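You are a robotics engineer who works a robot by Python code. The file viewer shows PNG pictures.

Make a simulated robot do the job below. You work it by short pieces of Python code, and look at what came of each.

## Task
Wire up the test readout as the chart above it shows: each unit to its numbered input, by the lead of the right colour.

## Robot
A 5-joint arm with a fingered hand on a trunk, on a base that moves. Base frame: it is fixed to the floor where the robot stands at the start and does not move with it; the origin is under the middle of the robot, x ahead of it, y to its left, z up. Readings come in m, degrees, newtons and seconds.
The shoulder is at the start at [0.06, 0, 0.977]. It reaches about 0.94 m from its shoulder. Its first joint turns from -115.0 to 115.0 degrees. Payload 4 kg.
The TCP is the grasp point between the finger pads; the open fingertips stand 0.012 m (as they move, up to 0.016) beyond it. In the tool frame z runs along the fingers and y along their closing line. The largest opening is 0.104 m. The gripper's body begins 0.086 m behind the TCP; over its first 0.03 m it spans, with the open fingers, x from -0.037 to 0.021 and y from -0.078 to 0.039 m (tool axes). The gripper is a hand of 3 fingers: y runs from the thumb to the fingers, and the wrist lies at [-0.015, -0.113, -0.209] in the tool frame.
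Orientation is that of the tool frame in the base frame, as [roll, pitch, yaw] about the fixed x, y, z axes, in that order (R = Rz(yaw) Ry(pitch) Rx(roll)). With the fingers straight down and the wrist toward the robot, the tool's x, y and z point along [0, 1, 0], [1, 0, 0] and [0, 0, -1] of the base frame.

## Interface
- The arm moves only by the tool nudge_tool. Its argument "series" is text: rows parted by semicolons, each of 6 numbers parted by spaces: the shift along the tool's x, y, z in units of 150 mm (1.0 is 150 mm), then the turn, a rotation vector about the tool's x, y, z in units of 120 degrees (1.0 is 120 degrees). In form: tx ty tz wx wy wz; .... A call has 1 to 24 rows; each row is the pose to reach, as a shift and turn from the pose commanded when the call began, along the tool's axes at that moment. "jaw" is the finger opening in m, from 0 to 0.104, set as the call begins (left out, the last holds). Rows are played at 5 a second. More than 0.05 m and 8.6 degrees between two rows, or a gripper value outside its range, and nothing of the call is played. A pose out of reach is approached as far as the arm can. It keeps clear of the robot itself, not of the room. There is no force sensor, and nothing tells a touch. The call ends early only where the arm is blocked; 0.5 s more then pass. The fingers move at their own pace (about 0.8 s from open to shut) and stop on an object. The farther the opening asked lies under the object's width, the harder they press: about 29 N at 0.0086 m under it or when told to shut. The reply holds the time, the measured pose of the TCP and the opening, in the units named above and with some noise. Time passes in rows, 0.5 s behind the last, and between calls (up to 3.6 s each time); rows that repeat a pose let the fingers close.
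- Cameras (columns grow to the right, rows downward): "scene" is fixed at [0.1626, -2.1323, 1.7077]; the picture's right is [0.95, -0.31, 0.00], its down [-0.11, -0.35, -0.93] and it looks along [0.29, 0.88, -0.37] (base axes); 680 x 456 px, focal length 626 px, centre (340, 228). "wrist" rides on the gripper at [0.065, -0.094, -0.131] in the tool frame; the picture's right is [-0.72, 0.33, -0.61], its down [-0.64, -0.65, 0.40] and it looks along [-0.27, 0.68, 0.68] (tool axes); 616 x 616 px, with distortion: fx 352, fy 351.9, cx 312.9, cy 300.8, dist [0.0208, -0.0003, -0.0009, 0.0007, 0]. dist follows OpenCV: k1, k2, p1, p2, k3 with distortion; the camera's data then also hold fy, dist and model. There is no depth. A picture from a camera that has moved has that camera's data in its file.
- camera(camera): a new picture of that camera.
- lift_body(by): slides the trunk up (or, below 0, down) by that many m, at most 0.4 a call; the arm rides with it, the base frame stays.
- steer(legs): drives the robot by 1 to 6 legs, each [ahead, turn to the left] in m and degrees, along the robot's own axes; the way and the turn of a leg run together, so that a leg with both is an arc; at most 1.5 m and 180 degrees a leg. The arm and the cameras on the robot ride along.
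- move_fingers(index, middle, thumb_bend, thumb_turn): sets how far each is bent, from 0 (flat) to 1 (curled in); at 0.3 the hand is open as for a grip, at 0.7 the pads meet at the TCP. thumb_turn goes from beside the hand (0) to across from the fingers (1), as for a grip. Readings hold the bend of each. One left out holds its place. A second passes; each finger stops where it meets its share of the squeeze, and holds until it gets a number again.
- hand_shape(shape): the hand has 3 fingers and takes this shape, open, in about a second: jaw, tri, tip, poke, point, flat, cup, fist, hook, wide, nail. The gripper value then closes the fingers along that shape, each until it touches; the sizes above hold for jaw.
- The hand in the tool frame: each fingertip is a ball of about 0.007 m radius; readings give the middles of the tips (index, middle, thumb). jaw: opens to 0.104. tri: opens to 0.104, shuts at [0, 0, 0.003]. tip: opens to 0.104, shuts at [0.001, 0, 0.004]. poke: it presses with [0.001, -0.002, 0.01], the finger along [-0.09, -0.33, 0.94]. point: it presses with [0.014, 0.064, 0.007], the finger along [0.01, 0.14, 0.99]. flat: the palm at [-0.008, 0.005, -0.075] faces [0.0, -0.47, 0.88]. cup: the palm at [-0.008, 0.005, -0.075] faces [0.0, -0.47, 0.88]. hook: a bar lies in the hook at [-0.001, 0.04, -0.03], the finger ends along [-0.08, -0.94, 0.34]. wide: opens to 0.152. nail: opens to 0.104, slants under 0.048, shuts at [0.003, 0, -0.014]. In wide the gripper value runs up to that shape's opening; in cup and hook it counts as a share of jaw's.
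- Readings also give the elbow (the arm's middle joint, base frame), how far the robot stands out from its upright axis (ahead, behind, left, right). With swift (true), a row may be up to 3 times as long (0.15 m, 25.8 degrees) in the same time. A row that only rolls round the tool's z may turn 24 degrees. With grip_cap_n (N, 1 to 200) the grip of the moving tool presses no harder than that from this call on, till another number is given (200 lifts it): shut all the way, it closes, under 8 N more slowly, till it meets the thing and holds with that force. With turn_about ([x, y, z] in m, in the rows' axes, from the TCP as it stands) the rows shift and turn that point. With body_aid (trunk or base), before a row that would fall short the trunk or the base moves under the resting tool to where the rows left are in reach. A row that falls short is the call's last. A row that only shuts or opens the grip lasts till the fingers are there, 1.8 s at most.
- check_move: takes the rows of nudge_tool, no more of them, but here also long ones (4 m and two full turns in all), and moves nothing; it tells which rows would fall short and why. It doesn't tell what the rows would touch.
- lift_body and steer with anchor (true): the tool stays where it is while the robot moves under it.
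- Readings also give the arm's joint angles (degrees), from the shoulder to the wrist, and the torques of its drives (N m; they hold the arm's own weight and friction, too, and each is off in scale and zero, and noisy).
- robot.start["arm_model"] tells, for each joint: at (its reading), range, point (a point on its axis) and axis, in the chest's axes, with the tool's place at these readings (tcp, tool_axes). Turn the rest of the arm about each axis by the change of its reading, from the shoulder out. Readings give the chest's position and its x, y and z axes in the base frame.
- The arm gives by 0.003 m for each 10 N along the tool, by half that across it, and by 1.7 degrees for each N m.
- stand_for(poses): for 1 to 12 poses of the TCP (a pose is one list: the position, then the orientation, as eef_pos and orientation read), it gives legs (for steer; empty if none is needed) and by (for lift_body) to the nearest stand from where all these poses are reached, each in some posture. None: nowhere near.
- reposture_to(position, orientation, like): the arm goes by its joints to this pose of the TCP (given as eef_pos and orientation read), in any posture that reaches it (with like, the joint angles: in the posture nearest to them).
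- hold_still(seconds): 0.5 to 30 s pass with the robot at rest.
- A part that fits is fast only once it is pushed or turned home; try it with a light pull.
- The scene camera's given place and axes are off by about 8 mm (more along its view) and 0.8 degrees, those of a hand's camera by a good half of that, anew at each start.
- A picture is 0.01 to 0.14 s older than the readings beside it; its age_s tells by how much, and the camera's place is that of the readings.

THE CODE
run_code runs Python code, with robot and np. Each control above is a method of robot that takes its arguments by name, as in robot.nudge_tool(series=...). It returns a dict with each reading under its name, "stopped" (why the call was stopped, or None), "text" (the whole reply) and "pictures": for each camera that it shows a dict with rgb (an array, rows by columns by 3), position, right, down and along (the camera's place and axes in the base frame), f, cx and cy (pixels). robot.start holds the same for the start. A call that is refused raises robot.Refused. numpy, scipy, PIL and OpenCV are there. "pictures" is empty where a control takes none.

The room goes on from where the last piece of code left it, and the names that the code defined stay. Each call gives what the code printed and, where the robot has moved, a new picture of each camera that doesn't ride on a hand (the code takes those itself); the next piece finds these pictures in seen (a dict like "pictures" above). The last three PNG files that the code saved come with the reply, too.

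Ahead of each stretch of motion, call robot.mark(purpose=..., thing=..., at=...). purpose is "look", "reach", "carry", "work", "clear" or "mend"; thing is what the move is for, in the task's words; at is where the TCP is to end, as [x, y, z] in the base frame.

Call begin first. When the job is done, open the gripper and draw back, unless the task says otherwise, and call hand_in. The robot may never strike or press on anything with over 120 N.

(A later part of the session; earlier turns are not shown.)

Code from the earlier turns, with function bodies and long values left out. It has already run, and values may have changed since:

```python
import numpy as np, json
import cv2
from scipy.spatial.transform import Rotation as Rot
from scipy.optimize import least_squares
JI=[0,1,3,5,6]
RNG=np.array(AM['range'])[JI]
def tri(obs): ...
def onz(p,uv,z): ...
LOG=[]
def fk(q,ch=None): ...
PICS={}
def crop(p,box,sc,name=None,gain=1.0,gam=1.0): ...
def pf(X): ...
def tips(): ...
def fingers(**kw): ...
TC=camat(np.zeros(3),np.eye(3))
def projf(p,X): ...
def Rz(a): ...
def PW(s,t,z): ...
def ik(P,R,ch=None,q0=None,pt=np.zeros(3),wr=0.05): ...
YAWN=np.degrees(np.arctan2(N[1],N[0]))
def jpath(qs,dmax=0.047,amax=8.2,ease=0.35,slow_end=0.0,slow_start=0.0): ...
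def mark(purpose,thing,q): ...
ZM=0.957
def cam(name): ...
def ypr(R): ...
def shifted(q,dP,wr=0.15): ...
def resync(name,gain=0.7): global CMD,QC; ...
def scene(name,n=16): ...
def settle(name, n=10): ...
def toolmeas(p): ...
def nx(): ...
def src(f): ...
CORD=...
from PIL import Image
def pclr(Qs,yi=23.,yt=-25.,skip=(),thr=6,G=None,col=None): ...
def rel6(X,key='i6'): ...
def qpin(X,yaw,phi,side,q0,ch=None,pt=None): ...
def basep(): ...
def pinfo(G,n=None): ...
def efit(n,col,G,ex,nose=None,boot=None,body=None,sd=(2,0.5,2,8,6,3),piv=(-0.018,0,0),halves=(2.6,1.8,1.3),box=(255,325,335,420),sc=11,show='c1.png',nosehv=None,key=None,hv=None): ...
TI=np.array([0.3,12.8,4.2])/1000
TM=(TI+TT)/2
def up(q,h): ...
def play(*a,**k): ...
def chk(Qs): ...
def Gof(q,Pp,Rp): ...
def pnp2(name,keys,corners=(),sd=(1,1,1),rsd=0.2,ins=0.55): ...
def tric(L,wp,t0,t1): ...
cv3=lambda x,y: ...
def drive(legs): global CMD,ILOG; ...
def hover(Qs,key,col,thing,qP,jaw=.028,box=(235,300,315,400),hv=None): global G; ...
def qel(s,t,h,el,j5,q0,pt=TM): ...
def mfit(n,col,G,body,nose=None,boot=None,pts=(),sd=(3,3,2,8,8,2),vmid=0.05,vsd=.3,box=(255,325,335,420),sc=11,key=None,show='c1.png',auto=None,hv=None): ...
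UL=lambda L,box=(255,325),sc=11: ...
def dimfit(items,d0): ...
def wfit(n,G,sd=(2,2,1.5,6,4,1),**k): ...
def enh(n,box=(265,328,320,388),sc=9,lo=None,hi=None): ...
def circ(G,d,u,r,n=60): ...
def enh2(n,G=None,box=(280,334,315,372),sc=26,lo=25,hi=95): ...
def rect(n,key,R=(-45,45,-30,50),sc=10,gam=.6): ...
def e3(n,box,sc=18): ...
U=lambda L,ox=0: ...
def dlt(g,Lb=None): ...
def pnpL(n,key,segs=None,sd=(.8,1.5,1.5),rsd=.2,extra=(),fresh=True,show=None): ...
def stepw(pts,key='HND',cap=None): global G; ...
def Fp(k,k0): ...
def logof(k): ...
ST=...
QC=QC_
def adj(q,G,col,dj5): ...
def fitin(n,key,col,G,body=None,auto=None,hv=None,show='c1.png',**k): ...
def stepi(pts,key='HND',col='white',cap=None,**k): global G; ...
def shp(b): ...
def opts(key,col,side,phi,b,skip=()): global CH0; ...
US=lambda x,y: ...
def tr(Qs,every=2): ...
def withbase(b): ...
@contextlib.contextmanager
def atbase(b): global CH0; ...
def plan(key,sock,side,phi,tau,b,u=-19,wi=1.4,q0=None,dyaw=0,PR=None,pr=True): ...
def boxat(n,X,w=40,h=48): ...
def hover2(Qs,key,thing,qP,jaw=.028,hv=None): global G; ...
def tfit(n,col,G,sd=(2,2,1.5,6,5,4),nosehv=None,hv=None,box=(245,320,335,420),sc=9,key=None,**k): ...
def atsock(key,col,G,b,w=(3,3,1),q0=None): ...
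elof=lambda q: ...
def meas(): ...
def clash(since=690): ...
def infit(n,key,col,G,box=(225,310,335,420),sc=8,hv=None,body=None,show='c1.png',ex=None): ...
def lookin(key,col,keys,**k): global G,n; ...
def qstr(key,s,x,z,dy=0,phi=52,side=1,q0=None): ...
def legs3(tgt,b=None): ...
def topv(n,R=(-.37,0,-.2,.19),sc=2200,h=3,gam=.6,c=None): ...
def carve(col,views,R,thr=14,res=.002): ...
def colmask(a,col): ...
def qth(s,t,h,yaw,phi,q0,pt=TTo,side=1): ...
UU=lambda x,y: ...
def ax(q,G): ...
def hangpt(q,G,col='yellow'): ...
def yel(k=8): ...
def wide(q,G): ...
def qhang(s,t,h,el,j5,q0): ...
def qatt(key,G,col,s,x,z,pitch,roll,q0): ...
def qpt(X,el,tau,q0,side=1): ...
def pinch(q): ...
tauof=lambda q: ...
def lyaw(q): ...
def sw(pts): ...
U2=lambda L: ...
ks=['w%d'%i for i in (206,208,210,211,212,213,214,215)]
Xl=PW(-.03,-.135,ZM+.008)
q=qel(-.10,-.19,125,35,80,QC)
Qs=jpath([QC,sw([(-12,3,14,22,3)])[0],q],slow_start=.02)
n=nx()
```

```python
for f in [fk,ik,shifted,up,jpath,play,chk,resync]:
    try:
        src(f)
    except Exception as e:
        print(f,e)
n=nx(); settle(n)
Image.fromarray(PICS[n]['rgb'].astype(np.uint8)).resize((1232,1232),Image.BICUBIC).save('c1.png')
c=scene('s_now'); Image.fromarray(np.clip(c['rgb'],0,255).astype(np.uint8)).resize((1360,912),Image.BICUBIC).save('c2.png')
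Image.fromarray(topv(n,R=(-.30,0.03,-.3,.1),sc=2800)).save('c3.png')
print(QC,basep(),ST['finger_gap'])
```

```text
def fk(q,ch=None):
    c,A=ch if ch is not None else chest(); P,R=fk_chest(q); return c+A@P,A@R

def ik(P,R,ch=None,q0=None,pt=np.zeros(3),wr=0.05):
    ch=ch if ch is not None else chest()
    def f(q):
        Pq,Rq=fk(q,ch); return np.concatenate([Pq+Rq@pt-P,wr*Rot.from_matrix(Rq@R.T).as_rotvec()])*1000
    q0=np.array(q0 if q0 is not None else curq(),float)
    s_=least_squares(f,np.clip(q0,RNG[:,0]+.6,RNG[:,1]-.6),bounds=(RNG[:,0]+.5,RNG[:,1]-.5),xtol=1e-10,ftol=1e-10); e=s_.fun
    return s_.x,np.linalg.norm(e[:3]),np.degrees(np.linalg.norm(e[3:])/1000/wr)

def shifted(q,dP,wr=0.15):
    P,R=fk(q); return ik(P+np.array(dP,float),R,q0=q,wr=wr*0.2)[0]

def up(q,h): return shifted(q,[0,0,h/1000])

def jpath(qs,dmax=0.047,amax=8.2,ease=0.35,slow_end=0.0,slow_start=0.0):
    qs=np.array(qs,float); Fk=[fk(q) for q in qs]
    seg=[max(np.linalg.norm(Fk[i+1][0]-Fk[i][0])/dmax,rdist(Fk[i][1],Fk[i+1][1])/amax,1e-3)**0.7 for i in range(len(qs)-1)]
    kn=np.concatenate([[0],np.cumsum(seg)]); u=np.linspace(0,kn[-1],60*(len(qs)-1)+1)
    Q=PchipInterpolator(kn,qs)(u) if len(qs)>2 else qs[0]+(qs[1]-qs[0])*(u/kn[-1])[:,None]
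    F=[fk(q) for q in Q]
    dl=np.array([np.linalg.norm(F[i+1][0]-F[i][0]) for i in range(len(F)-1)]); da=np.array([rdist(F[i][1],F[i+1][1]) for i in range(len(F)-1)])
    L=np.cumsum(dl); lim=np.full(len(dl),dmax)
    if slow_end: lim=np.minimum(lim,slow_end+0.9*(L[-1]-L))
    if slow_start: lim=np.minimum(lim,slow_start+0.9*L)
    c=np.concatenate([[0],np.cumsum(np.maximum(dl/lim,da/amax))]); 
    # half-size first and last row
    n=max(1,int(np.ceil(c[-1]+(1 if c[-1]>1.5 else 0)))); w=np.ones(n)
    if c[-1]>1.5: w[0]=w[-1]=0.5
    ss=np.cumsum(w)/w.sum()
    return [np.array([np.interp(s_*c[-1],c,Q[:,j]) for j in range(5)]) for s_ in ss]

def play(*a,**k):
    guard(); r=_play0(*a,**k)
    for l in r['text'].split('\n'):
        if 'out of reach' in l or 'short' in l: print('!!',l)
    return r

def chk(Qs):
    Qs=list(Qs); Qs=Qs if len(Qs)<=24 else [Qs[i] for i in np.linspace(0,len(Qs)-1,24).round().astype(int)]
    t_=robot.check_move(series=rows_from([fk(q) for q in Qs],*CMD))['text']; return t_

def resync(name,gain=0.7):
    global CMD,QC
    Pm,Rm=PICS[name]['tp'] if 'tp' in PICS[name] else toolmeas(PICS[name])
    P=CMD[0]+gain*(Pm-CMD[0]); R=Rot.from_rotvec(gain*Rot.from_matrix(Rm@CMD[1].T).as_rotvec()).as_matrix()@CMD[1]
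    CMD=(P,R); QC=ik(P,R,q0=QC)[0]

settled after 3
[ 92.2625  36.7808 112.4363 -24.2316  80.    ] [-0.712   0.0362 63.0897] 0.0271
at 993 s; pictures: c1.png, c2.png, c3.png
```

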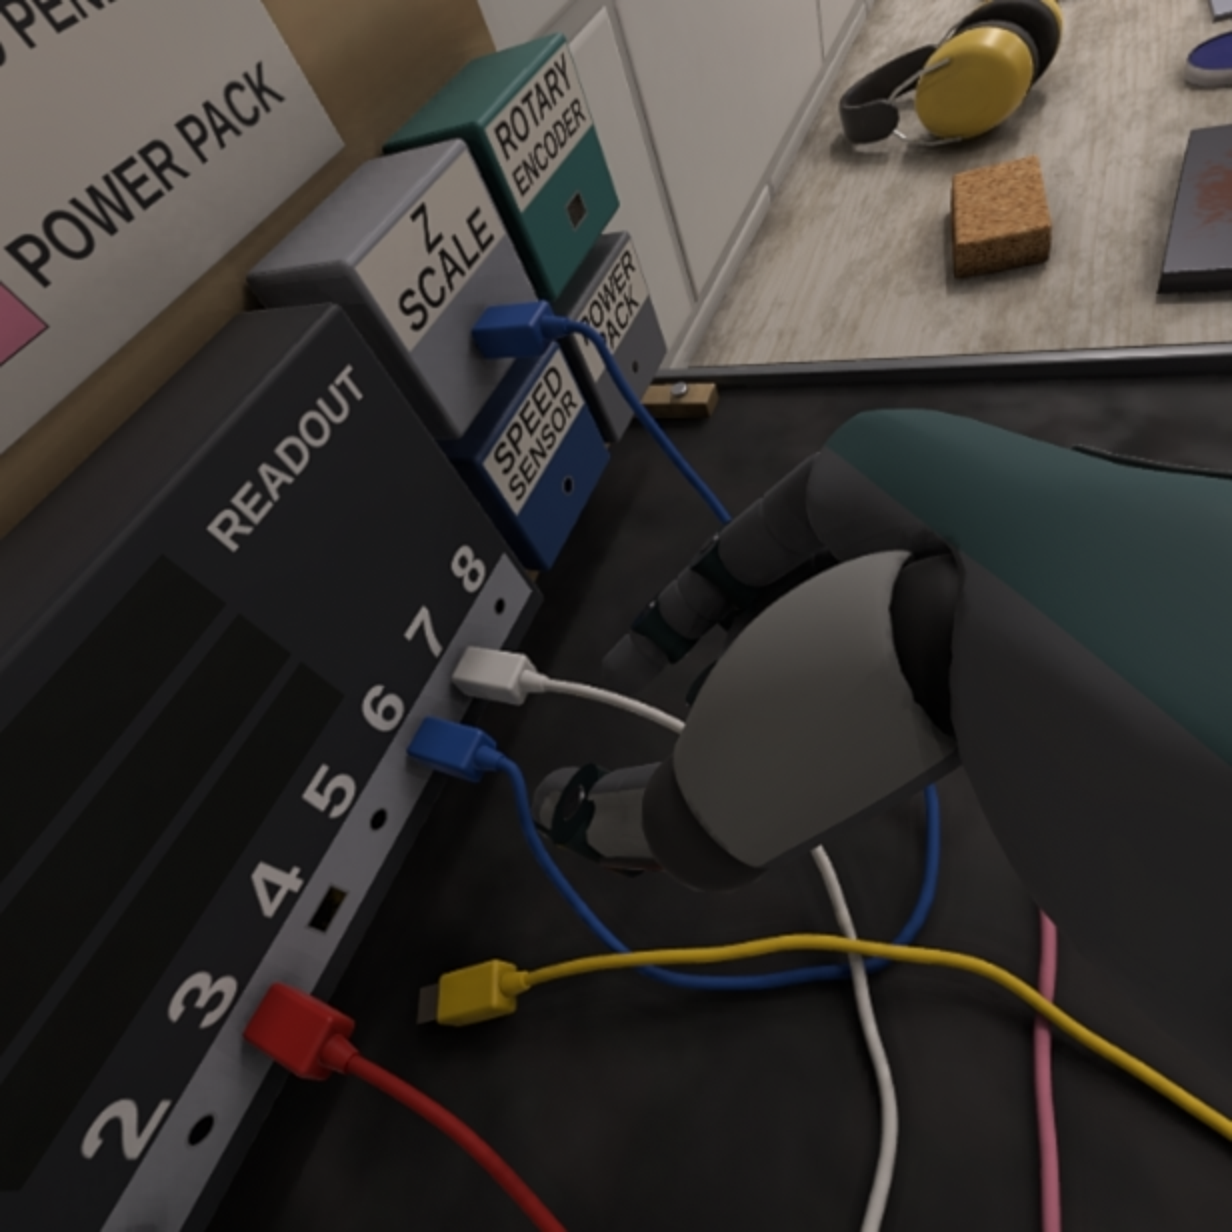

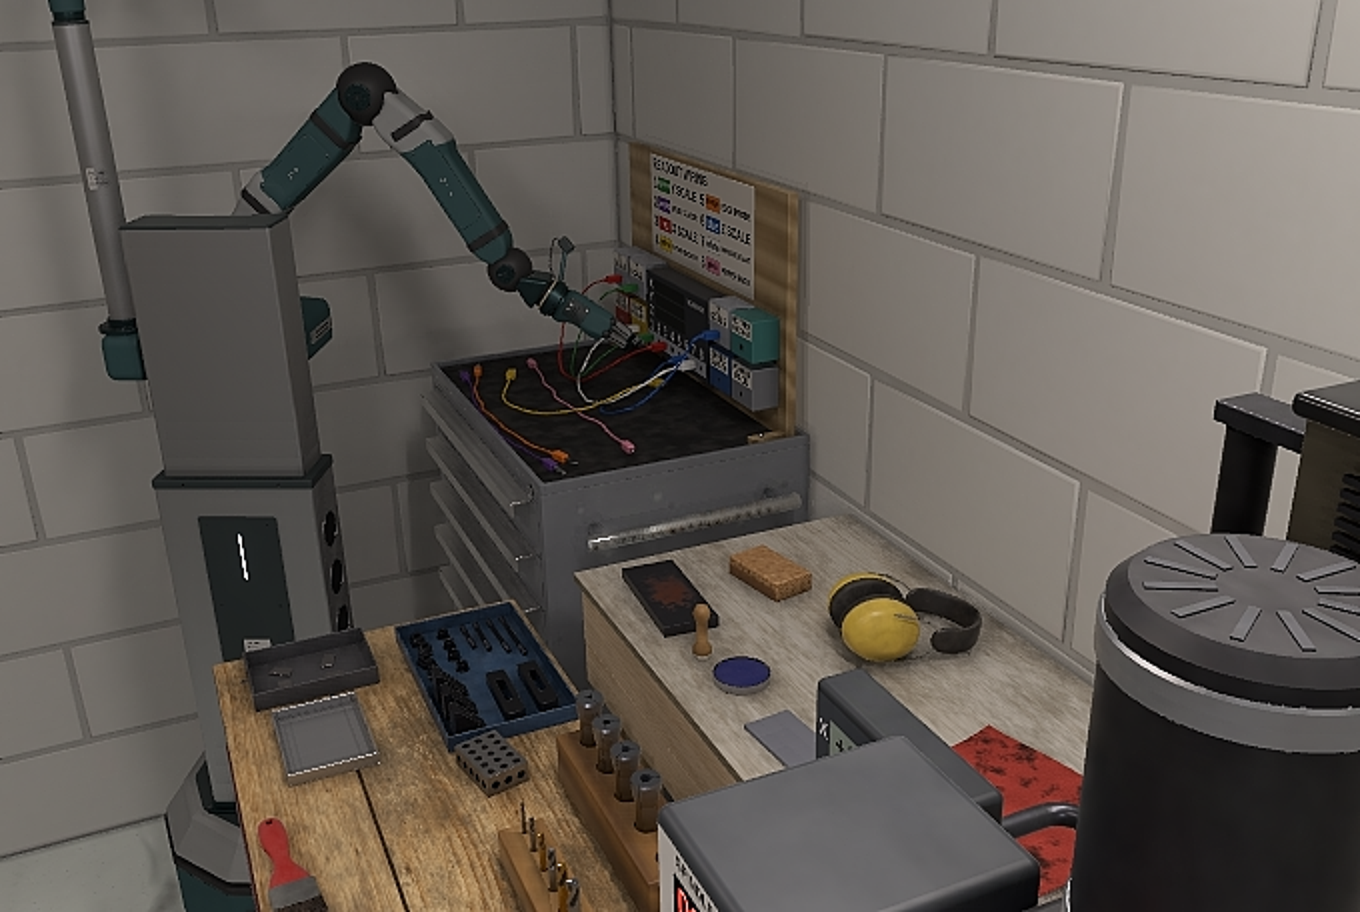

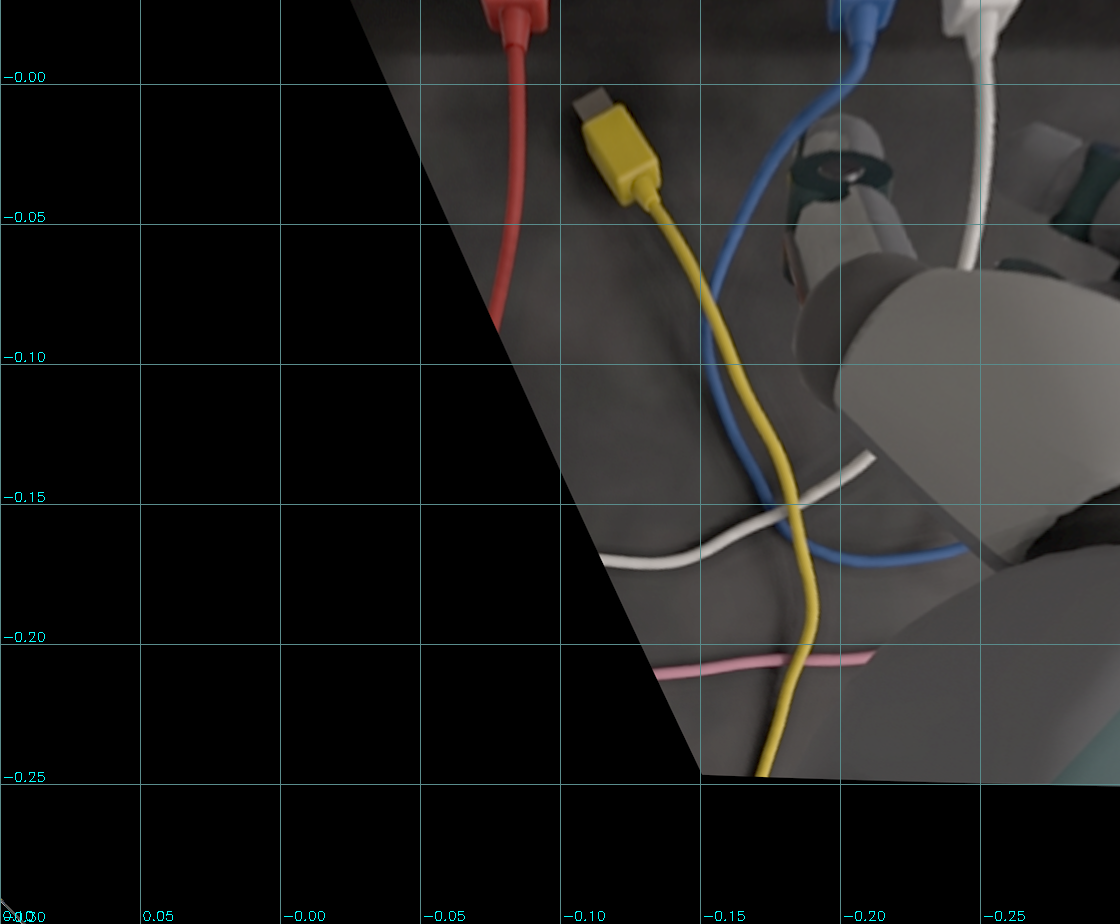

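```python
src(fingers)
import collections
print(collections.Counter(l.get('shape') for l in LOG))
rows=[(l['shape'],l['bend'],l['fingertips'],l['finger_gap']) for l in LOG if 'bend' in l]
seenb=set()
for sh,b,t_,g in sorted(rows,key=lambda a:(str(a[0]),a[1][0])):
    k=(sh,round(b[0],2),round(b[2],2))
    if k in seenb: continue
    seenb.add(k); print(sh,b,(np.array(t_)*1000).round(1).tolist(),g)
print(robot.start.keys())
```

```text
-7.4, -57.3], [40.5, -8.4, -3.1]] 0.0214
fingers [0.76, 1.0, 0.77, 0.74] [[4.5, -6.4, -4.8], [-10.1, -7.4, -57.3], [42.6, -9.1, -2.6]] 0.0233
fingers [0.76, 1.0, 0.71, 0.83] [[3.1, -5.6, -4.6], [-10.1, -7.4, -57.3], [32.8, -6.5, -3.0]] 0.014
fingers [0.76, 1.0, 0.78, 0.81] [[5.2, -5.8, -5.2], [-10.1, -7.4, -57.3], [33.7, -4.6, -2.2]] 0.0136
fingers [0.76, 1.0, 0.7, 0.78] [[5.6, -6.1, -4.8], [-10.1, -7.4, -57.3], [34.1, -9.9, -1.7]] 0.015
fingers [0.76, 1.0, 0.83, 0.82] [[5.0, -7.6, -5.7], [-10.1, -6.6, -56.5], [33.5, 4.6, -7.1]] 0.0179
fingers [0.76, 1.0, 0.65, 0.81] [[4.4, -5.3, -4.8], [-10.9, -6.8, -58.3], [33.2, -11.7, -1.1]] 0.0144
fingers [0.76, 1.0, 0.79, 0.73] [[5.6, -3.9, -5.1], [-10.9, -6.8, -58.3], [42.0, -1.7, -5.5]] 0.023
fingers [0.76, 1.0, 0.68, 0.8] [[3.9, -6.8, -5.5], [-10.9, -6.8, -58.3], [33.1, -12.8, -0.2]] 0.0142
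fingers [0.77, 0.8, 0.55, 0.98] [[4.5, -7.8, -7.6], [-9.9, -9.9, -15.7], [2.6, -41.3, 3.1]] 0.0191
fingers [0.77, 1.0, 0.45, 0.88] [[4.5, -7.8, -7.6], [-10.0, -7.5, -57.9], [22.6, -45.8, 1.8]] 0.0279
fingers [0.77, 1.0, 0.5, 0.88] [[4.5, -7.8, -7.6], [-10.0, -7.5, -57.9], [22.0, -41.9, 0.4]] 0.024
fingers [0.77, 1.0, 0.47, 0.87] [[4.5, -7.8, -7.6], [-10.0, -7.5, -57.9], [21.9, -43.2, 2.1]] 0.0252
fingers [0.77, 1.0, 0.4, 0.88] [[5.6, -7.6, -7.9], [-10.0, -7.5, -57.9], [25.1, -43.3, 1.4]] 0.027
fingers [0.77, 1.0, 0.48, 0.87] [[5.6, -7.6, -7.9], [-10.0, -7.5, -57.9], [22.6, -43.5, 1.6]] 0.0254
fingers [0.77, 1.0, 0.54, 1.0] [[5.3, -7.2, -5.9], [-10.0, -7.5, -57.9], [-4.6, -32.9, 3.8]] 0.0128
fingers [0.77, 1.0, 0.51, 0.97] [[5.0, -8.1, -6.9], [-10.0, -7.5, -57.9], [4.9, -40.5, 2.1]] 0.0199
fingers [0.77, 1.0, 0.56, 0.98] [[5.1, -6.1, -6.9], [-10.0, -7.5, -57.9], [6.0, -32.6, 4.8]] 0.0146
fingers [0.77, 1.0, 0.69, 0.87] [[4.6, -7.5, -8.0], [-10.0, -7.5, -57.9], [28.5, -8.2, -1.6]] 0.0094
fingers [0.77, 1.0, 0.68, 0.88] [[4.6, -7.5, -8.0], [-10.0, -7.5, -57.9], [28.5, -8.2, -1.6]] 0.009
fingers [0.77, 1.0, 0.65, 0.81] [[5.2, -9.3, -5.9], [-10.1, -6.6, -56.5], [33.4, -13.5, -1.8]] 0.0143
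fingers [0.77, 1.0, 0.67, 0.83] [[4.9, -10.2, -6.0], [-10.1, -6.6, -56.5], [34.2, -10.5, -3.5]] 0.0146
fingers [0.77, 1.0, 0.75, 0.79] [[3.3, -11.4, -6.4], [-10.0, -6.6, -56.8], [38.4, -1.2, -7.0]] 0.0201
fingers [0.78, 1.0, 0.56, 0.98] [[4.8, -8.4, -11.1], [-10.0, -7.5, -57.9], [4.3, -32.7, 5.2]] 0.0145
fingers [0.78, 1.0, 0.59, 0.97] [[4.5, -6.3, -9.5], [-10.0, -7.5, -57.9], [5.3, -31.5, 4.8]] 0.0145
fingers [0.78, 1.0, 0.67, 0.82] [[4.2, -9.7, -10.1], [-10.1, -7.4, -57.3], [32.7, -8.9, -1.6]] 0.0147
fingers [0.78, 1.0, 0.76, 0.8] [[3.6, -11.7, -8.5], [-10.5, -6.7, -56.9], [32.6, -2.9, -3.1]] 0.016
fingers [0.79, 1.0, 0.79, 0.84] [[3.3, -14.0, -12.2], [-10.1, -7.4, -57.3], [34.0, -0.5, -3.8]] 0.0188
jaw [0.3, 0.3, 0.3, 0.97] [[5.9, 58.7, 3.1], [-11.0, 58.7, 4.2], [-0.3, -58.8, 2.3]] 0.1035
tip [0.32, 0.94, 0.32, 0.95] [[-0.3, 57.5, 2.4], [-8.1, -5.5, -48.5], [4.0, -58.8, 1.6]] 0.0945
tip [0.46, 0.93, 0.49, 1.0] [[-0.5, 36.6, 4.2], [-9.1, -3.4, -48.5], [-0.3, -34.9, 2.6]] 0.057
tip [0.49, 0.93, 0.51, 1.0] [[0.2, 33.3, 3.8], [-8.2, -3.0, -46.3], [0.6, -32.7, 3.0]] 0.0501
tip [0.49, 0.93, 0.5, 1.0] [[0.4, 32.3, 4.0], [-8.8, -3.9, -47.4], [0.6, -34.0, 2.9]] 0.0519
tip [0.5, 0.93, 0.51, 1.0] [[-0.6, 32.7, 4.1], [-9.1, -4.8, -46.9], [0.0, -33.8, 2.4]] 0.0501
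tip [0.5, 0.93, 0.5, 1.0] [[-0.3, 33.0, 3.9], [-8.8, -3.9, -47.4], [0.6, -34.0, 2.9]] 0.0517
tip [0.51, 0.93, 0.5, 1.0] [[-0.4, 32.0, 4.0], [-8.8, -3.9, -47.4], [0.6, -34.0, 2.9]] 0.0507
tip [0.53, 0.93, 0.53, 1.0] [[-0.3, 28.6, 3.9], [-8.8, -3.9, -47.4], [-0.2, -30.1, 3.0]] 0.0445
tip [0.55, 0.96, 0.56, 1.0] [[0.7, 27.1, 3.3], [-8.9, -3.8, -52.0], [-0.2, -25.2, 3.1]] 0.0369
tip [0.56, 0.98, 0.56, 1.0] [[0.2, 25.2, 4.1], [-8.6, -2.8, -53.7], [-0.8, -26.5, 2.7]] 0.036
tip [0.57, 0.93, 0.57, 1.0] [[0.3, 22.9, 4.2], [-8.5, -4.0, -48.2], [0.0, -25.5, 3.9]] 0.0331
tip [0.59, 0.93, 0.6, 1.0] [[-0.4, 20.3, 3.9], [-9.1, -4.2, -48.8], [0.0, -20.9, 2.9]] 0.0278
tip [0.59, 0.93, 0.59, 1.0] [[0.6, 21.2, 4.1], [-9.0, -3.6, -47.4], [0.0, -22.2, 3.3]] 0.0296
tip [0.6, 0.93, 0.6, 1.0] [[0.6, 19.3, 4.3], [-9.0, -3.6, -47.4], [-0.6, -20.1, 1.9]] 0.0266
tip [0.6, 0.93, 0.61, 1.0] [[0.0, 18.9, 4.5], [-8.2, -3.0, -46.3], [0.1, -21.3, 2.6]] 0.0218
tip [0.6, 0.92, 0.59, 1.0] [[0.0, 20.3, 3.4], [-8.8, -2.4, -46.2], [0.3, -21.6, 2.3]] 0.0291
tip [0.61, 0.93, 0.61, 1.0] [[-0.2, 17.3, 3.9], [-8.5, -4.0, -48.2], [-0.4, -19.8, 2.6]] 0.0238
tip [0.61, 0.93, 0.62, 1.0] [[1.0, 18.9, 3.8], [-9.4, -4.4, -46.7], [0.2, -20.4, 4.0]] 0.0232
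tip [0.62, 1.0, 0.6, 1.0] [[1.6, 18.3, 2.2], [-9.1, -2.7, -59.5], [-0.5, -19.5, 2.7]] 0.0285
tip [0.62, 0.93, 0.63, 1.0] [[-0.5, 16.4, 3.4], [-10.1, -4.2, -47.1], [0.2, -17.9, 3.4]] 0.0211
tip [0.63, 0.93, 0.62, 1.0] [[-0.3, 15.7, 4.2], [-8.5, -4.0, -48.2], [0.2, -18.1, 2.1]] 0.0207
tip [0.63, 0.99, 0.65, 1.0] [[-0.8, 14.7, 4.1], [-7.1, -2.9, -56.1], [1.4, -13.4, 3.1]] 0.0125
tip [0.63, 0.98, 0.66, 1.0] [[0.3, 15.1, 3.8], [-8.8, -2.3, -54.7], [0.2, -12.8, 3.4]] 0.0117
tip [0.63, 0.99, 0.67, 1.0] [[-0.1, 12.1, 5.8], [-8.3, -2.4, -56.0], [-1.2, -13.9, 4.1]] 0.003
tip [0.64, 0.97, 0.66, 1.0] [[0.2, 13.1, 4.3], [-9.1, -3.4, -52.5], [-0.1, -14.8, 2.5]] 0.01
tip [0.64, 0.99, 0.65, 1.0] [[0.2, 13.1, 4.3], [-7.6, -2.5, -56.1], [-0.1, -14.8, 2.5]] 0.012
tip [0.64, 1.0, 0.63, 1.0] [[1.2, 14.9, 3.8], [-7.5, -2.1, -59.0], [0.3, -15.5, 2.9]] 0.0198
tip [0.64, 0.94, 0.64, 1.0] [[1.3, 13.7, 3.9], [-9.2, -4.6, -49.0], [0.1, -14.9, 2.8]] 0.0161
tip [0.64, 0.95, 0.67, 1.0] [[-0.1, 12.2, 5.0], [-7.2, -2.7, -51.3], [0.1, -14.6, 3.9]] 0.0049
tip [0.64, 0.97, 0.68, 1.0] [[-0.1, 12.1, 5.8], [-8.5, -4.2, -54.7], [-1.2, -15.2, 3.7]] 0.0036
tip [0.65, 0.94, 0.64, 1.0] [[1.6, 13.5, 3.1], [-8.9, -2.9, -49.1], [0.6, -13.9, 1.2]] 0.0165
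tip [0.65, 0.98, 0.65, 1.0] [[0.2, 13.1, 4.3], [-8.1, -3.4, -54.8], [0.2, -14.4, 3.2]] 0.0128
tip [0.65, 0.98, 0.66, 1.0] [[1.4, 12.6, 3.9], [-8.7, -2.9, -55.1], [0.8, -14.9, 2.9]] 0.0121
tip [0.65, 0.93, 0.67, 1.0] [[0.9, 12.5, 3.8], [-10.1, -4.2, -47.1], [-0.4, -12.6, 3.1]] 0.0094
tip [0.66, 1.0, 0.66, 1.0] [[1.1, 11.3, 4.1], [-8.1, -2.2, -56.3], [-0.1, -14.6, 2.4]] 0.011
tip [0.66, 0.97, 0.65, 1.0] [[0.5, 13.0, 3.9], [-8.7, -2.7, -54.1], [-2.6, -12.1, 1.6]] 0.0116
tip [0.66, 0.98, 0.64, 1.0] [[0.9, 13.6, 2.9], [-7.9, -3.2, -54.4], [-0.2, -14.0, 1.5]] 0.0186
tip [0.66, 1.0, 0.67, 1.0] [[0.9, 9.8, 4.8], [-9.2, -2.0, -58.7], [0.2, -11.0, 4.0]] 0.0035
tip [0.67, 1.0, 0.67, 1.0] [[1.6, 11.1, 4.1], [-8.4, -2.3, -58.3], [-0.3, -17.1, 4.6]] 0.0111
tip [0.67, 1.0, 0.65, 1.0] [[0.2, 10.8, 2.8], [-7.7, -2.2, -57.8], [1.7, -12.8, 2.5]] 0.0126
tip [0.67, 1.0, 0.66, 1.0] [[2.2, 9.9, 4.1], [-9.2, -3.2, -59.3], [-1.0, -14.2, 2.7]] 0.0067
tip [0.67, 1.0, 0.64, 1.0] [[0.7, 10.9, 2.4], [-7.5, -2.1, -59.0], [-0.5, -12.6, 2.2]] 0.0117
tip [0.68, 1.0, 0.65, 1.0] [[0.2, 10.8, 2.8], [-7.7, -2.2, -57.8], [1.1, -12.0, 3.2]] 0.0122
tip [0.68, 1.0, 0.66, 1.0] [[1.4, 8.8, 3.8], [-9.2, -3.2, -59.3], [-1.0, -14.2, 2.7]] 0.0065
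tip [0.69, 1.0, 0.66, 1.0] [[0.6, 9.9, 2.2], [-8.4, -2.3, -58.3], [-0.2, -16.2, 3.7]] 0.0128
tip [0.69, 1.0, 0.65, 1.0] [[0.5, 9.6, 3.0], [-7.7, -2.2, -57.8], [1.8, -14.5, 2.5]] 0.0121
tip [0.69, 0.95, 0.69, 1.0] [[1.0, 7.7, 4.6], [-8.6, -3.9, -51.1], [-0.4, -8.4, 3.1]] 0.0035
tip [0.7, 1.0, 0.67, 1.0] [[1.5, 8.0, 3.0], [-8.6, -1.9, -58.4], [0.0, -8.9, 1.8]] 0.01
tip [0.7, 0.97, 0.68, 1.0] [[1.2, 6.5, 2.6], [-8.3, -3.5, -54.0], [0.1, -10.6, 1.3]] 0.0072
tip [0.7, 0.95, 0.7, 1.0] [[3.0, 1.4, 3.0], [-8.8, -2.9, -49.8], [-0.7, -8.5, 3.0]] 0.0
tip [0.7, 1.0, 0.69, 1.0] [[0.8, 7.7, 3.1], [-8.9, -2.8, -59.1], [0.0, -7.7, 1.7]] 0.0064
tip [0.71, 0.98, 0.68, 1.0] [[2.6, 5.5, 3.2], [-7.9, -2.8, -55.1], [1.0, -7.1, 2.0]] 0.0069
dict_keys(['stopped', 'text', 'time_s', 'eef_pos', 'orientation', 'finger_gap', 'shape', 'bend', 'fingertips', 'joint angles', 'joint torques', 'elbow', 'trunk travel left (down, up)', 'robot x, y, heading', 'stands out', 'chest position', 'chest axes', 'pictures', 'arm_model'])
at 993 s; pictures: none, as the robot has not moved
```

```python
pnp2(n,['i2','i5','i8','SPD'],sd=(1,1,1),rsd=.3)
cw=cam(n)
P=onz(cw,np.array([441,1003])/2,ZM+.0072); print(pf(P))
Pt,Rt=toolmeas(PICS[n]); Gy=(Rt.T@(P-Pt),Rt.T@Rz(YAWN+30))
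Gy=efit(n,'yellow',Gy,np.zeros((616,616),bool),sd=(4,4,1,6,8,8),box=(195,465,285,530),sc=11,nosehv=(-.33,-.33,-.33),halves=(4,2.5,1.5,1.3))
print(pf(Pt+Rt@Gy[0])-[0,0,ZM],ypr(Rz(YAWN).T@Rt@Gy[1]))
crop(dict(rgb=c['rgb']),(215,130,375,250),8,'c2.png',gam=.7)
print({k:(np.array([pf(x) for x in v])-[0,0,ZM]).round(3).tolist() for k,v in CORD.items()})
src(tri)
```

```text
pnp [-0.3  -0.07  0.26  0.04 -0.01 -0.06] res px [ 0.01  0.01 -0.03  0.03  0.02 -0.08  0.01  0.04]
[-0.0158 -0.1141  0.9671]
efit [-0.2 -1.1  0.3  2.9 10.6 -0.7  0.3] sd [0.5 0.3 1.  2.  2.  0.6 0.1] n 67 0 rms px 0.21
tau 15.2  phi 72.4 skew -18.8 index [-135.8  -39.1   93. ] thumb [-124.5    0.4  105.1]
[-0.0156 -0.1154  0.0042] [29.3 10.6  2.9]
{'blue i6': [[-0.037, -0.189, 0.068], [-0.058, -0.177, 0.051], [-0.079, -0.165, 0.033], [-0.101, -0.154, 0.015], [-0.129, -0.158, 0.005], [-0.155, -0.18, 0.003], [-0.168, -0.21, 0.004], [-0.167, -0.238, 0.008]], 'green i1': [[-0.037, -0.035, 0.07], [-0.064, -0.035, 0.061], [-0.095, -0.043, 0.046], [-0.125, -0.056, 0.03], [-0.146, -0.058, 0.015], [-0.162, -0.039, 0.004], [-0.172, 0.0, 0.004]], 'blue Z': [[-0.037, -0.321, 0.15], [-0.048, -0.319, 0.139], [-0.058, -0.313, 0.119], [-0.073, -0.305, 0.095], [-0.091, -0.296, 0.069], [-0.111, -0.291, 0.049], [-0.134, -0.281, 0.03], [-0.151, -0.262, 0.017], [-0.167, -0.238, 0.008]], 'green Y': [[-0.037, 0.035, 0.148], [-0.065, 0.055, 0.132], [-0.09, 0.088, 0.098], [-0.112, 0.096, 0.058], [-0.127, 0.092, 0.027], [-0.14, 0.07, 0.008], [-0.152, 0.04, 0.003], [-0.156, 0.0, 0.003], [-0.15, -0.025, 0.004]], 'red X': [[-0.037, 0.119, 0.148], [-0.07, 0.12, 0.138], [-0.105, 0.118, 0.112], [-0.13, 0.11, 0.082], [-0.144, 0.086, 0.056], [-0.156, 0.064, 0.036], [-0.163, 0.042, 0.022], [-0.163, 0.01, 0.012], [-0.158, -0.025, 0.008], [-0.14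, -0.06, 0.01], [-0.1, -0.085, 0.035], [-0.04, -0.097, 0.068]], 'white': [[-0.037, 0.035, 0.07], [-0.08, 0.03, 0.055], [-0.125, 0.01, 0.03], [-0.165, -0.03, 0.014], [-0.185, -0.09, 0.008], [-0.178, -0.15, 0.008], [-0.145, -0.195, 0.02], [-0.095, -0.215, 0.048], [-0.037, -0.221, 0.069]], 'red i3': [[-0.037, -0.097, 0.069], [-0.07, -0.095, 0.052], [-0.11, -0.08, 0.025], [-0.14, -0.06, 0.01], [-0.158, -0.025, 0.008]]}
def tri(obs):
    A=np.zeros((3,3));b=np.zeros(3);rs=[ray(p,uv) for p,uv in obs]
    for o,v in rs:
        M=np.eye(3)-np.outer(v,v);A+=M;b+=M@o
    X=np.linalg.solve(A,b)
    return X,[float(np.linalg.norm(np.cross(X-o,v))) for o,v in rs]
at 993 s; pictures: c1.png, c2.png
```

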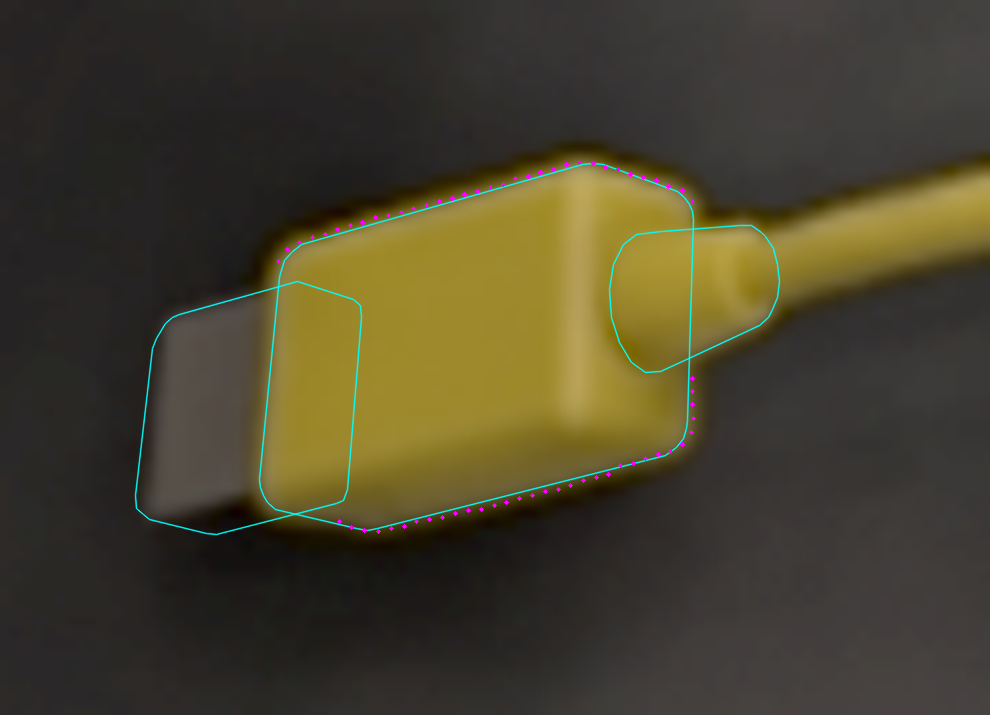

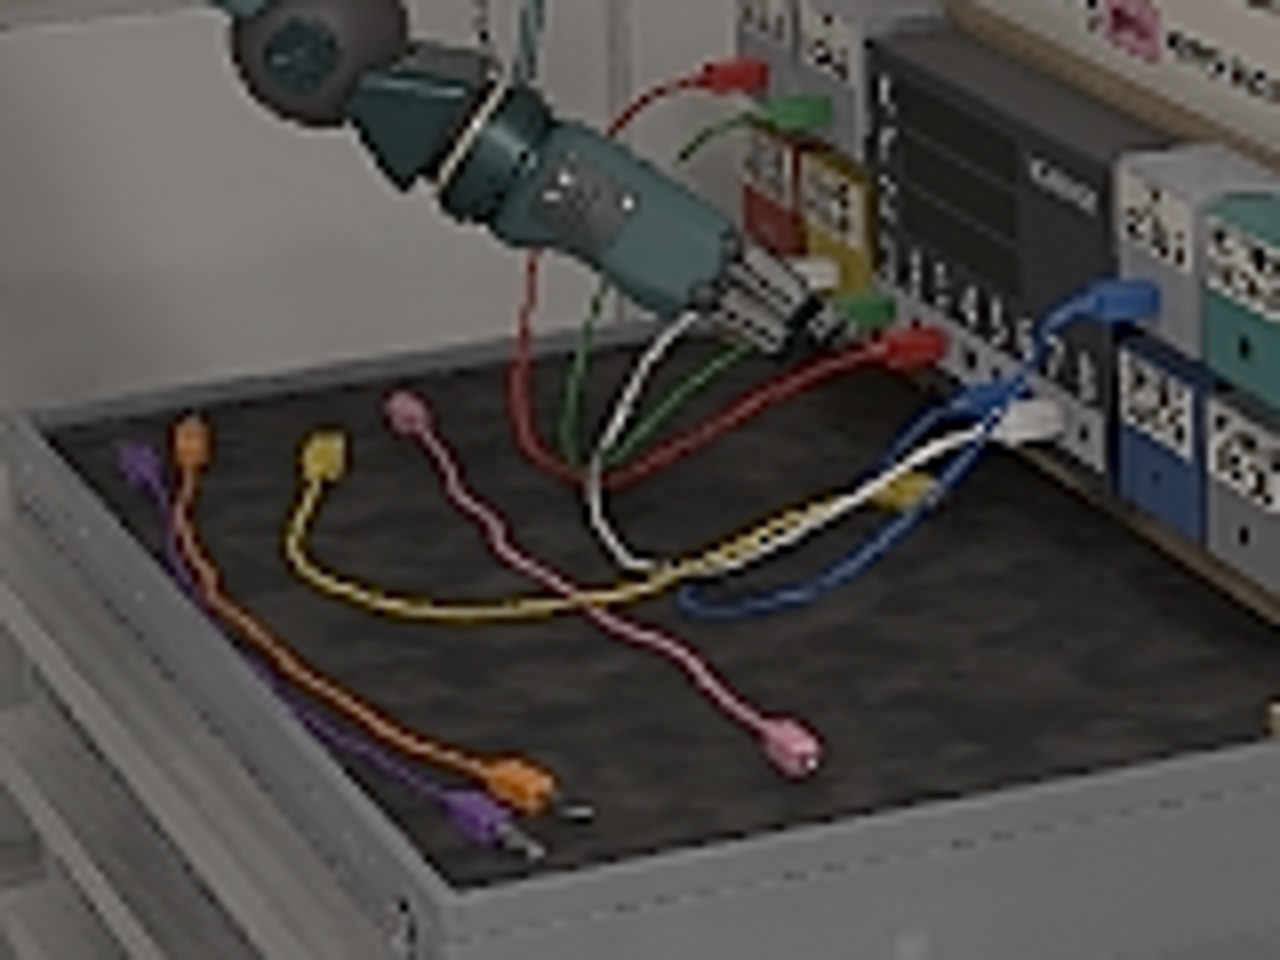

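```python
Py=Pt+Rt@Gy[0]; Ry=Rz(YAWN)@Rot.from_euler('ZYX',[29.3,10,0],degrees=True).as_matrix()
# put the nose on the mat along the ray
o=cw['position']; v=(Py-o); Py=o+v*((ZM+.0066)-o[2])/v[2]; print(pf(Py)-[0,0,ZM])
def qgr(P,R,phi,tau,u,wi,q0,side=1):
    "pinch on a plug in any pose: phi, tau given, the skew as the arm leaves it; index tip's middle wi over the axis"
    def f(q):
        Pq,Rq=fk(q); M=R.T@Rq; a=R.T@(Pq+Rq@TM-P)*1000; i_=R.T@(Pq+Rq@TI-P)*1000; y=M[:,1]; z=M[:,2]
        return np.r_[(a[0]-u)*10,a[1]*10,(i_[2]-wi)*10,np.degrees(np.arctan2(z[0],M[0,0]*side))-phi,np.degrees(np.arctan2(-y[2],abs(y[1])))-tau]
    r=least_squares(f,np.clip(np.array(q0,float),RNG[:,0]+.6,RNG[:,1]-.6),bounds=(RNG[:,0]+.5,RNG[:,1]-.5))
    if np.abs(r.fun).max()>.5: print('!! qgr',r.fun.round(1))
    return r.x
b0=basep(); hd=np.radians(b0[2])
for d in (0,.2,.3,.36,.42):
    b=np.array([b0[0]-d*np.cos(hd),b0[1]-d*np.sin(hd),b0[2]])
    for phi in (40,52):
        with atbase(b):
            q=qgr(Py,Ry,phi,10,-17,0,[65,55,80,-15,60]); g=Gof(q,Py,Ry); print('d',d,'phi',phi,q.round(0),'el %.0f'%elof(q),end=' '); pinfo(g)
            print('    ',[c[:3] for c in pclr([q],20,-20,thr=2)])
        atsock('i4','yellow',g,b0,q0=[80,52,88,-15,q[4]])
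```

```text
[-0.0171 -0.1156  0.0066]
d 0 phi 40 [85. 54. 87.  0. 53.] el 52 tau 10.0  phi 40.0 skew 0.8 index [-15.8 -21.1  -1.8] thumb [-18.   20.5   8.1]
     [(-8.2, 'mid3', '~blue i6'), (1.0, 'idx1', 'mat'), (1.8, 'th3', '~red i3')]
socket q [85. 49. 91. -5. 66.] rpy err [ 1.7 -1.  18.4] [(3.0, 'idx1', 'panel')]
d 0 phi 52 [ 85.  54.  94. -15.  63.] el 44 tau 10.0  phi 52.0 skew -5.4 index [-18.  -21.1  -1.7] thumb [-16.   20.5   7.8]
     [(-10.2, 'mid3', '~blue i6'), (-0.9, 'th3', '~red i3'), (1.3, 'idx1', 'mat'), (1.7, 'idx3', '~blue i6')]
socket q [ 85.  49.  96. -19.  75.] rpy err [ 1.4 -0.9 21.1] [(3.3, 'idx1', 'panel')]
d 0.2 phi 40 [69. 62. 71.  9. 58.] el 52 tau 10.0  phi 40.0 skew 13.0 index [-11.3 -20.4  -1.8] thumb [-22.4  19.8   7.9]
     [(-7.2, 'mid3', '~blue i6'), (-4.0, 'palmI', 'in i6'), (-3.0, 'idx3', 'in i6'), (-0.9, 'palmM', '~blue i6'), (0.3, 'idx1', 'mat')]
socket q [85. 48. 93. -8. 66.] rpy err [ 0.6 -0.3  6.9] []
d 0.2 phi 52 [69. 61. 79. -7. 68.] el 43 tau 10.0  phi 52.0 skew 7.7 index [-13.1 -20.8  -1.7] thumb [-20.8  20.2   7.7]
     [(-5.0, 'idx3', '~blue i6'), (-1.8, 'mid3', '~blue i6'), (-0.4, 'palmI', '~blue i6'), (0.5, 'idx1', 'mat'), (1.7, 'palmM', '~white')]
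socket q [ 85.  49.  98. -22.  75.] rpy err [ 0.6 -0.3  8.5] []
d 0.3 phi 40 [62. 70. 54. 17. 60.] el 51 tau 10.0  phi 40.0 skew 18.4 index [ -9.4 -19.7  -1.7] thumb [-24.3  19.2   7.7]
     [(-7.1, 'palmI', 'in i6'), (-4.0, 'mid3', '~blue i6'), (-3.9, 'idx3', 'in i6'), (-3.3, 'palmM', '~blue i6'), (-0.0, 'idx1', 'mat')]
socket q [85. 48. 94. -9. 66.] rpy err [ 0.2 -0.1  1.9] [(3.6, 'th1', 'in i3')]
d 0.3 phi 52 [62. 68. 65.  1. 70.] el 43 tau 10.0  phi 52.0 skew 13.4 index [-11.  -20.3  -1.7] thumb [-22.9  19.8   7.5]
     [(-7.5, 'idx3', '~blue i6'), (-5.2, 'palmI', '~blue i6'), (-1.9, 'palmM', '~white'), (0.2, 'idx1', 'mat'), (0.4, 'idx3', 'in i6')]
socket q [ 85.  49.  99. -24.  76.] rpy err [ 0.2 -0.1  3.1] [(3.9, 'th1', 'in i3')]
d 0.36 phi 40 [58. 79. 37. 26. 61.] el 51 tau 10.0  phi 40.0 skew 21.3 index [ -8.3 -19.3  -1.7] thumb [-25.3  18.8   7.6]
     [(-7.9, 'palmI', 'in i6'), (-4.2, 'idx3', 'in i6'), (-4.1, 'palmM', '~blue i6'), (-2.1, 'mid3', '~blue i6'), (-0.9, 'palmM', 'in i6'), (-0.2, 'idx1', 'mat')]
socket q [ 85.  48.  94. -10.  66.] rpy err [-0.1  0.  -0.8] [(2.2, 'th1', 'in i3')]
d 0.36 phi 52 [58. 74. 52.  7. 71.] el 43 tau 10.0  phi 52.0 skew 16.5 index [ -9.8 -20.   -1.6] thumb [-24.   19.4   7.4]
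     [(-7.9, 'palmI', '~blue i6'), (-7.1, 'idx3', '~blue i6'), (-2.9, 'palmM', '~white'), (-2.3, 'idx3', 'in i6'), (0.0, 'idx1', 'mat'), (1.0, 'palmI', 'in i6')]
socket q [ 85.  49.  99. -25.  76.] rpy err [ 0.  -0.   0.1] [(2.3, 'th1', 'in i3')]
!! qgr [-0.3  0.1 -0.   7.6 -1.9]
d 0.42 phi 40 [55. 93. 12. 30. 66.] el 45 tau 8.1  phi 47.6 skew 22.1 index [ -8.  -19.3  -1.4] thumb [-25.8  18.8   6.3]
     [(-8.6, 'idx3', 'in i6'), (-8.2, 'palmI', 'in i6'), (-6.2, 'palmI', '~blue i6'), (-2.1, 'palmM', '~white'), (-0.0, 'idx1', 'mat'), (0.5, 'idx3', '~blue i6')]
socket q [ 84.  49.  98. -21.  70.] rpy err [-0.2  0.1 -2.8] [(0.9, 'th1', 'in i3')]
d 0.42 phi 52 [55. 85. 29. 18. 71.] el 43 tau 10.0  phi 52.0 skew 19.5 index [ -8.8 -19.6  -1.6] thumb [-25.   19.    7.3]
     [(-10.3, 'palmI', '~blue i6'), (-5.6, 'idx3', '~blue i6'), (-4.4, 'idx3', 'in i6'), (-3.2, 'palmM', '~white'), (-2.1, 'palmI', 'in i6'), (-0.1, 'idx1', 'mat')]
socket q [ 84.  50.  99. -26.  76.] rpy err [-0.2  0.1 -2.6] [(0.9, 'th1', 'in i3')]
at 993 s; pictures: none, as the robot has not moved
```

```python
for (s_,t_,y_) in [(-.06,-.125,0),(-.075,-.12,0),(-.075,-.13,0),(-.09,-.115,-3),(-.09,-.125,-3),(-.105,-.12,-3),(-.075,-.11,5)]:
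    P_=PW(s_,t_,ZM+.0072); R_=Rz(YAWN+y_)
    for phi in (42,52):
        q=qgr(P_,R_,phi,10,-17,1,[85,50,100,-15,60]); g=Gof(q,P_,R_); print((s_,t_,y_),q.round(0),'el %.0f'%elof(q),end=' '); pinfo(g)
        print('    ',[c[:3] for c in pclr([q],20,-20,thr=2) if c[2]!='mat'])
# yellow cord: wrist rays against the scene picture
cs=c
ys=np.array([(530,978),(600,962),(650,958),(720,953),(800,941),(850,945),(900,950),(960,962),(1010,985),(1045,1010),(1100,1048),(1160,1085),(1228,1132)])/2
im=c['rgb'].astype(np.float32); 
img=np.array(crop(dict(rgb=c['rgb']),(270,175,345,215),16,gam=.7))
for u in ys:
    for h_,colr in ((3,(0,255,255)),(13,(0,255,0)),(23,(255,0,255))):
        X=onz(cw,u,ZM+h_/1000); a=(projf(cs,X)[0]-[270,175]+.5)*16; cv2.circle(img,(int(a[0]),int(a[1])),3,colr,-1)
Image.fromarray(img).save('c1.png')
```

```text
(-0.06, -0.125, 0) [ 86.  51. 106. -25.  68.] el 41 tau 10.0  phi 42.0 skew 18.0 index [ -9.4 -19.8  -0.7] thumb [-24.2  19.3   8.6]
     [(-3.3, 'idx2', '~blue i6'), (-3.3, 'mid3', '~blue i6'), (-2.3, 'mid2', '~blue i6')]
(-0.06, -0.125, 0) [ 86.  53. 108. -38.  75.] el 34 tau 10.0  phi 52.0 skew 15.0 index [-10.4 -20.1  -0.7] thumb [-23.4  19.6   8.5]
     [(-8.2, 'mid3', '~blue i6'), (-7.2, 'mid2', '~blue i6'), (-5.1, 'idx2', '~blue i6')]
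(-0.075, -0.12, 0) [ 86.  49. 109. -27.  68.] el 41 tau 10.0  phi 42.0 skew 17.9 index [ -9.5 -19.8  -0.7] thumb [-24.2  19.3   8.6]
     [(0.2, 'idx2', '~blue i6'), (2.0, 'idx1', '~blue i6')]
(-0.075, -0.12, 0) [ 86.  52. 112. -40.  75.] el 34 tau 10.0  phi 52.0 skew 14.9 index [-10.4 -20.2  -0.7] thumb [-23.4  19.6   8.5]
     [(-1.1, 'idx2', '~blue i6'), (-0.8, 'mid3', '~blue i6'), (0.2, 'mid2', '~blue i6'), (0.5, 'idx1', '~blue i6')]
(-0.075, -0.13, 0) [ 87.  50. 108. -27.  68.] el 41 tau 10.0  phi 42.0 skew 17.1 index [ -9.8 -19.9  -0.7] thumb [-23.9  19.4   8.7]
     [(-8.4, 'idx2', '~blue i6'), (-7.3, 'idx1', '~blue i6')]
(-0.075, -0.13, 0) [ 87.  52. 111. -39.  75.] el 34 tau 10.0  phi 52.0 skew 14.1 index [-10.7 -20.2  -0.7] thumb [-23.1  19.7   8.5]
     [(-9.4, 'idx2', '~blue i6'), (-8.3, 'idx1', '~blue i6'), (-2.4, 'mid3', '~blue i6'), (-1.4, 'mid2', '~blue i6')]
(-0.09, -0.115, -3) [ 86.  48. 113. -30.  68.] el 41 tau 10.0  phi 42.0 skew 20.8 index [ -8.5 -19.4  -0.7] thumb [-25.2  18.9   8.5]
     []
(-0.09, -0.115, -3) [ 86.  51. 115. -43.  76.] el 33 tau 10.0  phi 52.0 skew 17.8 index [ -9.4 -19.8  -0.6] thumb [-24.4  19.3   8.4]
     []
(-0.09, -0.125, -3) [ 87.  49. 112. -30.  68.] el 41 tau 10.0  phi 42.0 skew 19.9 index [ -8.8 -19.5  -0.7] thumb [-24.9  19.    8.6]
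     [(-1.6, 'idx1', '~blue i6'), (-0.7, 'idx2', '~blue i6')]
(-0.09, -0.125, -3) [ 87.  52. 114. -42.  76.] el 34 tau 10.0  phi 52.0 skew 16.9 index [ -9.7 -19.9  -0.6] thumb [-24.1  19.4   8.4]
     [(-1.6, 'idx1', '~blue i6'), (-1.0, 'idx2', '~blue i6')]
(-0.105, -0.12, -3) [ 87.  47. 115. -32.  68.] el 41 tau 10.0  phi 42.0 skew 19.8 index [ -8.8 -19.5  -0.7] thumb [-24.8  19.    8.6]
     []
(-0.105, -0.12, -3) [ 87.  51. 117. -44.  76.] el 34 tau 10.0  phi 52.0 skew 16.8 index [ -9.8 -19.9  -0.6] thumb [-24.   19.4   8.4]
     []
(-0.075, -0.11, 5) [ 86.  49. 109. -27.  67.] el 42 tau 10.0  phi 42.0 skew 13.9 index [-10.9 -20.3  -0.7] thumb [-22.8  19.7   8.8]
     []
(-0.075, -0.11, 5) [ 86.  52. 112. -39.  75.] el 35 tau 10.0  phi 52.0 skew 10.8 index [-11.9 -20.6  -0.7] thumb [-21.9  20.    8.6]
     []
at 993 s; pictures: c1.png
```

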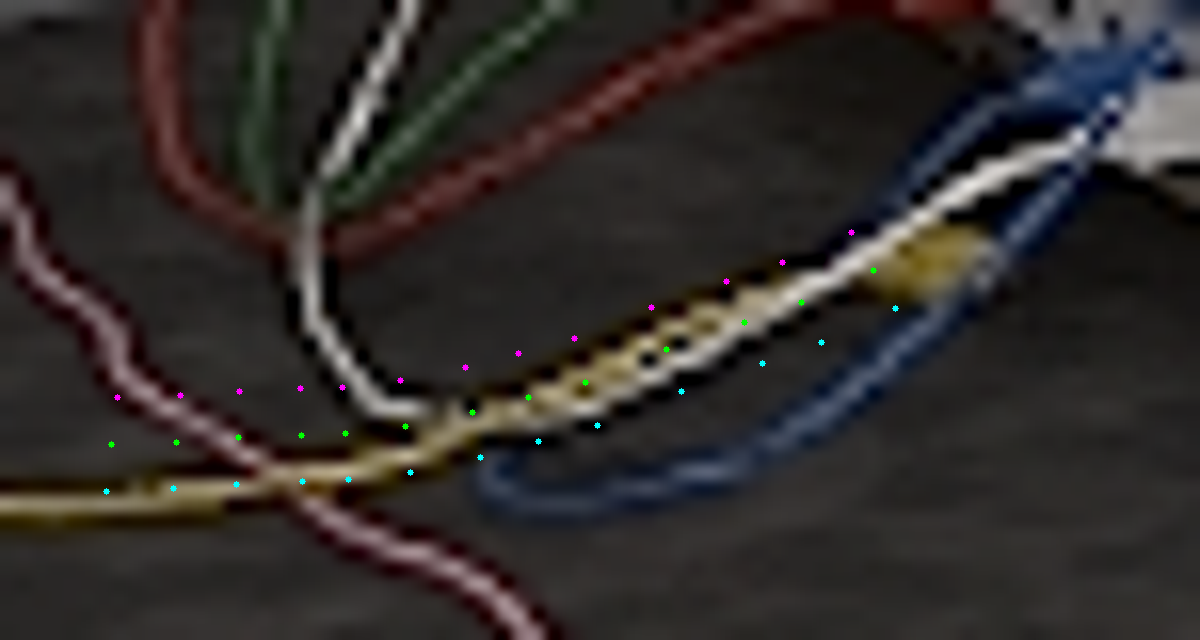

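```python
hs=[13,19,22,21,18.5,16,14,10,8.2,6.9,5.5,4.5,3.5]
YC=np.array([onz(cw,u,ZM+h_/1000) for u,h_ in zip(ys,hs)]); print((np.array([pf(x) for x in YC])-[0,0,ZM]).round(3))
Xc=YC[7]; dvec=pf(YC[6])-pf(YC[8]); ycord=np.degrees(np.arctan2(dvec[1],dvec[0])); print(ycord)
for dy in (0,5,10,15):
    q,tau=qpin(Xc,ycord+dy,42,1,[95,50,115,-25,65],pt=TM); print(dy,q.round(0),'tau %.1f el %.0f'%(tau,elof(q)),[c[:3] for c in pclr([q],17,-17,thr=2)])
```

```text
[[-0.05  -0.134  0.013]
 [-0.076 -0.147  0.019]
 [-0.093 -0.154  0.022]
 [-0.115 -0.164  0.021]
 [-0.138 -0.176  0.018]
 [-0.152 -0.181  0.016]
 [-0.166 -0.185  0.014]
 [-0.183 -0.188  0.01 ]
 [-0.197 -0.187  0.008]
 [-0.206 -0.183  0.007]
 [-0.219 -0.179  0.005]
 [-0.233 -0.176  0.004]
 [-0.247 -0.171  0.003]]
3.784580902008141
0 [ 96.  44. 118. -24.  73.] tau 17.1 el 48 [(-2.9, 'idx1', 'mat')]
5 [ 96.  45. 119. -29.  66.] tau 10.8 el 44 [(-1.1, 'idx1', 'mat')]
10 [ 96.  46. 120. -38.  59.] tau 2.9 el 39 [(1.3, 'idx1', 'mat')]
15 [ 96.  49. 122. -51.  50.] tau -7.9 el 30 [(-0.7, 'th1', 'mat')]
at 993 s; pictures: none, as the robot has not moved
```

```python
qC,tau=qpin(Xc+[0,0,.0008],ycord+9,42,1,[95,50,115,-25,65],pt=TM)
qH=up(qC,20); qM=qel(-.165,-.19,85,43,68,qC)
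Qs=jpath([QC,qM,qH],slow_end=.012); print(len(Qs),pclr(Qs,21,-21,thr=5)); print(chk(Qs)[:200])
mark('mend','yellow lead: draw the fallen plug out by its cord',qC)
play(Qs,jaw=.018,cap=6.5)
n=nx(); settle(n); print(tips().round(4))
im=np.array(crop(PICS[n],(200,280,420,500),5,gam=.6)); cw2=cam(n)
for X in YC: a=(projf(cw2,X)[0]-[200,280]+.5)*5; cv2.circle(im,(int(a[0]),int(a[1])),4,(255,0,255),-1)
Image.fromarray(im).save('c1.png')
```

```text
5 []
every row is in reach
fingertips at the last pose, as now bent (base frame): [[0.642, -0.14, 0.988], [0.597, -0.132, 1.022], [0.628, -0.1, 0.992]]
t 994.5 rows 5 stopped None | err mm [ 0.8 -0.1  0.6] deg [0.06 0.1  0.12] | q [ 96.1  42.4 120.8 -33.3  60.3] gap 0.0154
[[ 0.0012  0.0155  0.0033]
 [-0.009  -0.0039 -0.0474]
 [-0.0003 -0.0183  0.0029]]
at 994 s; pictures: scene, c1.png
```

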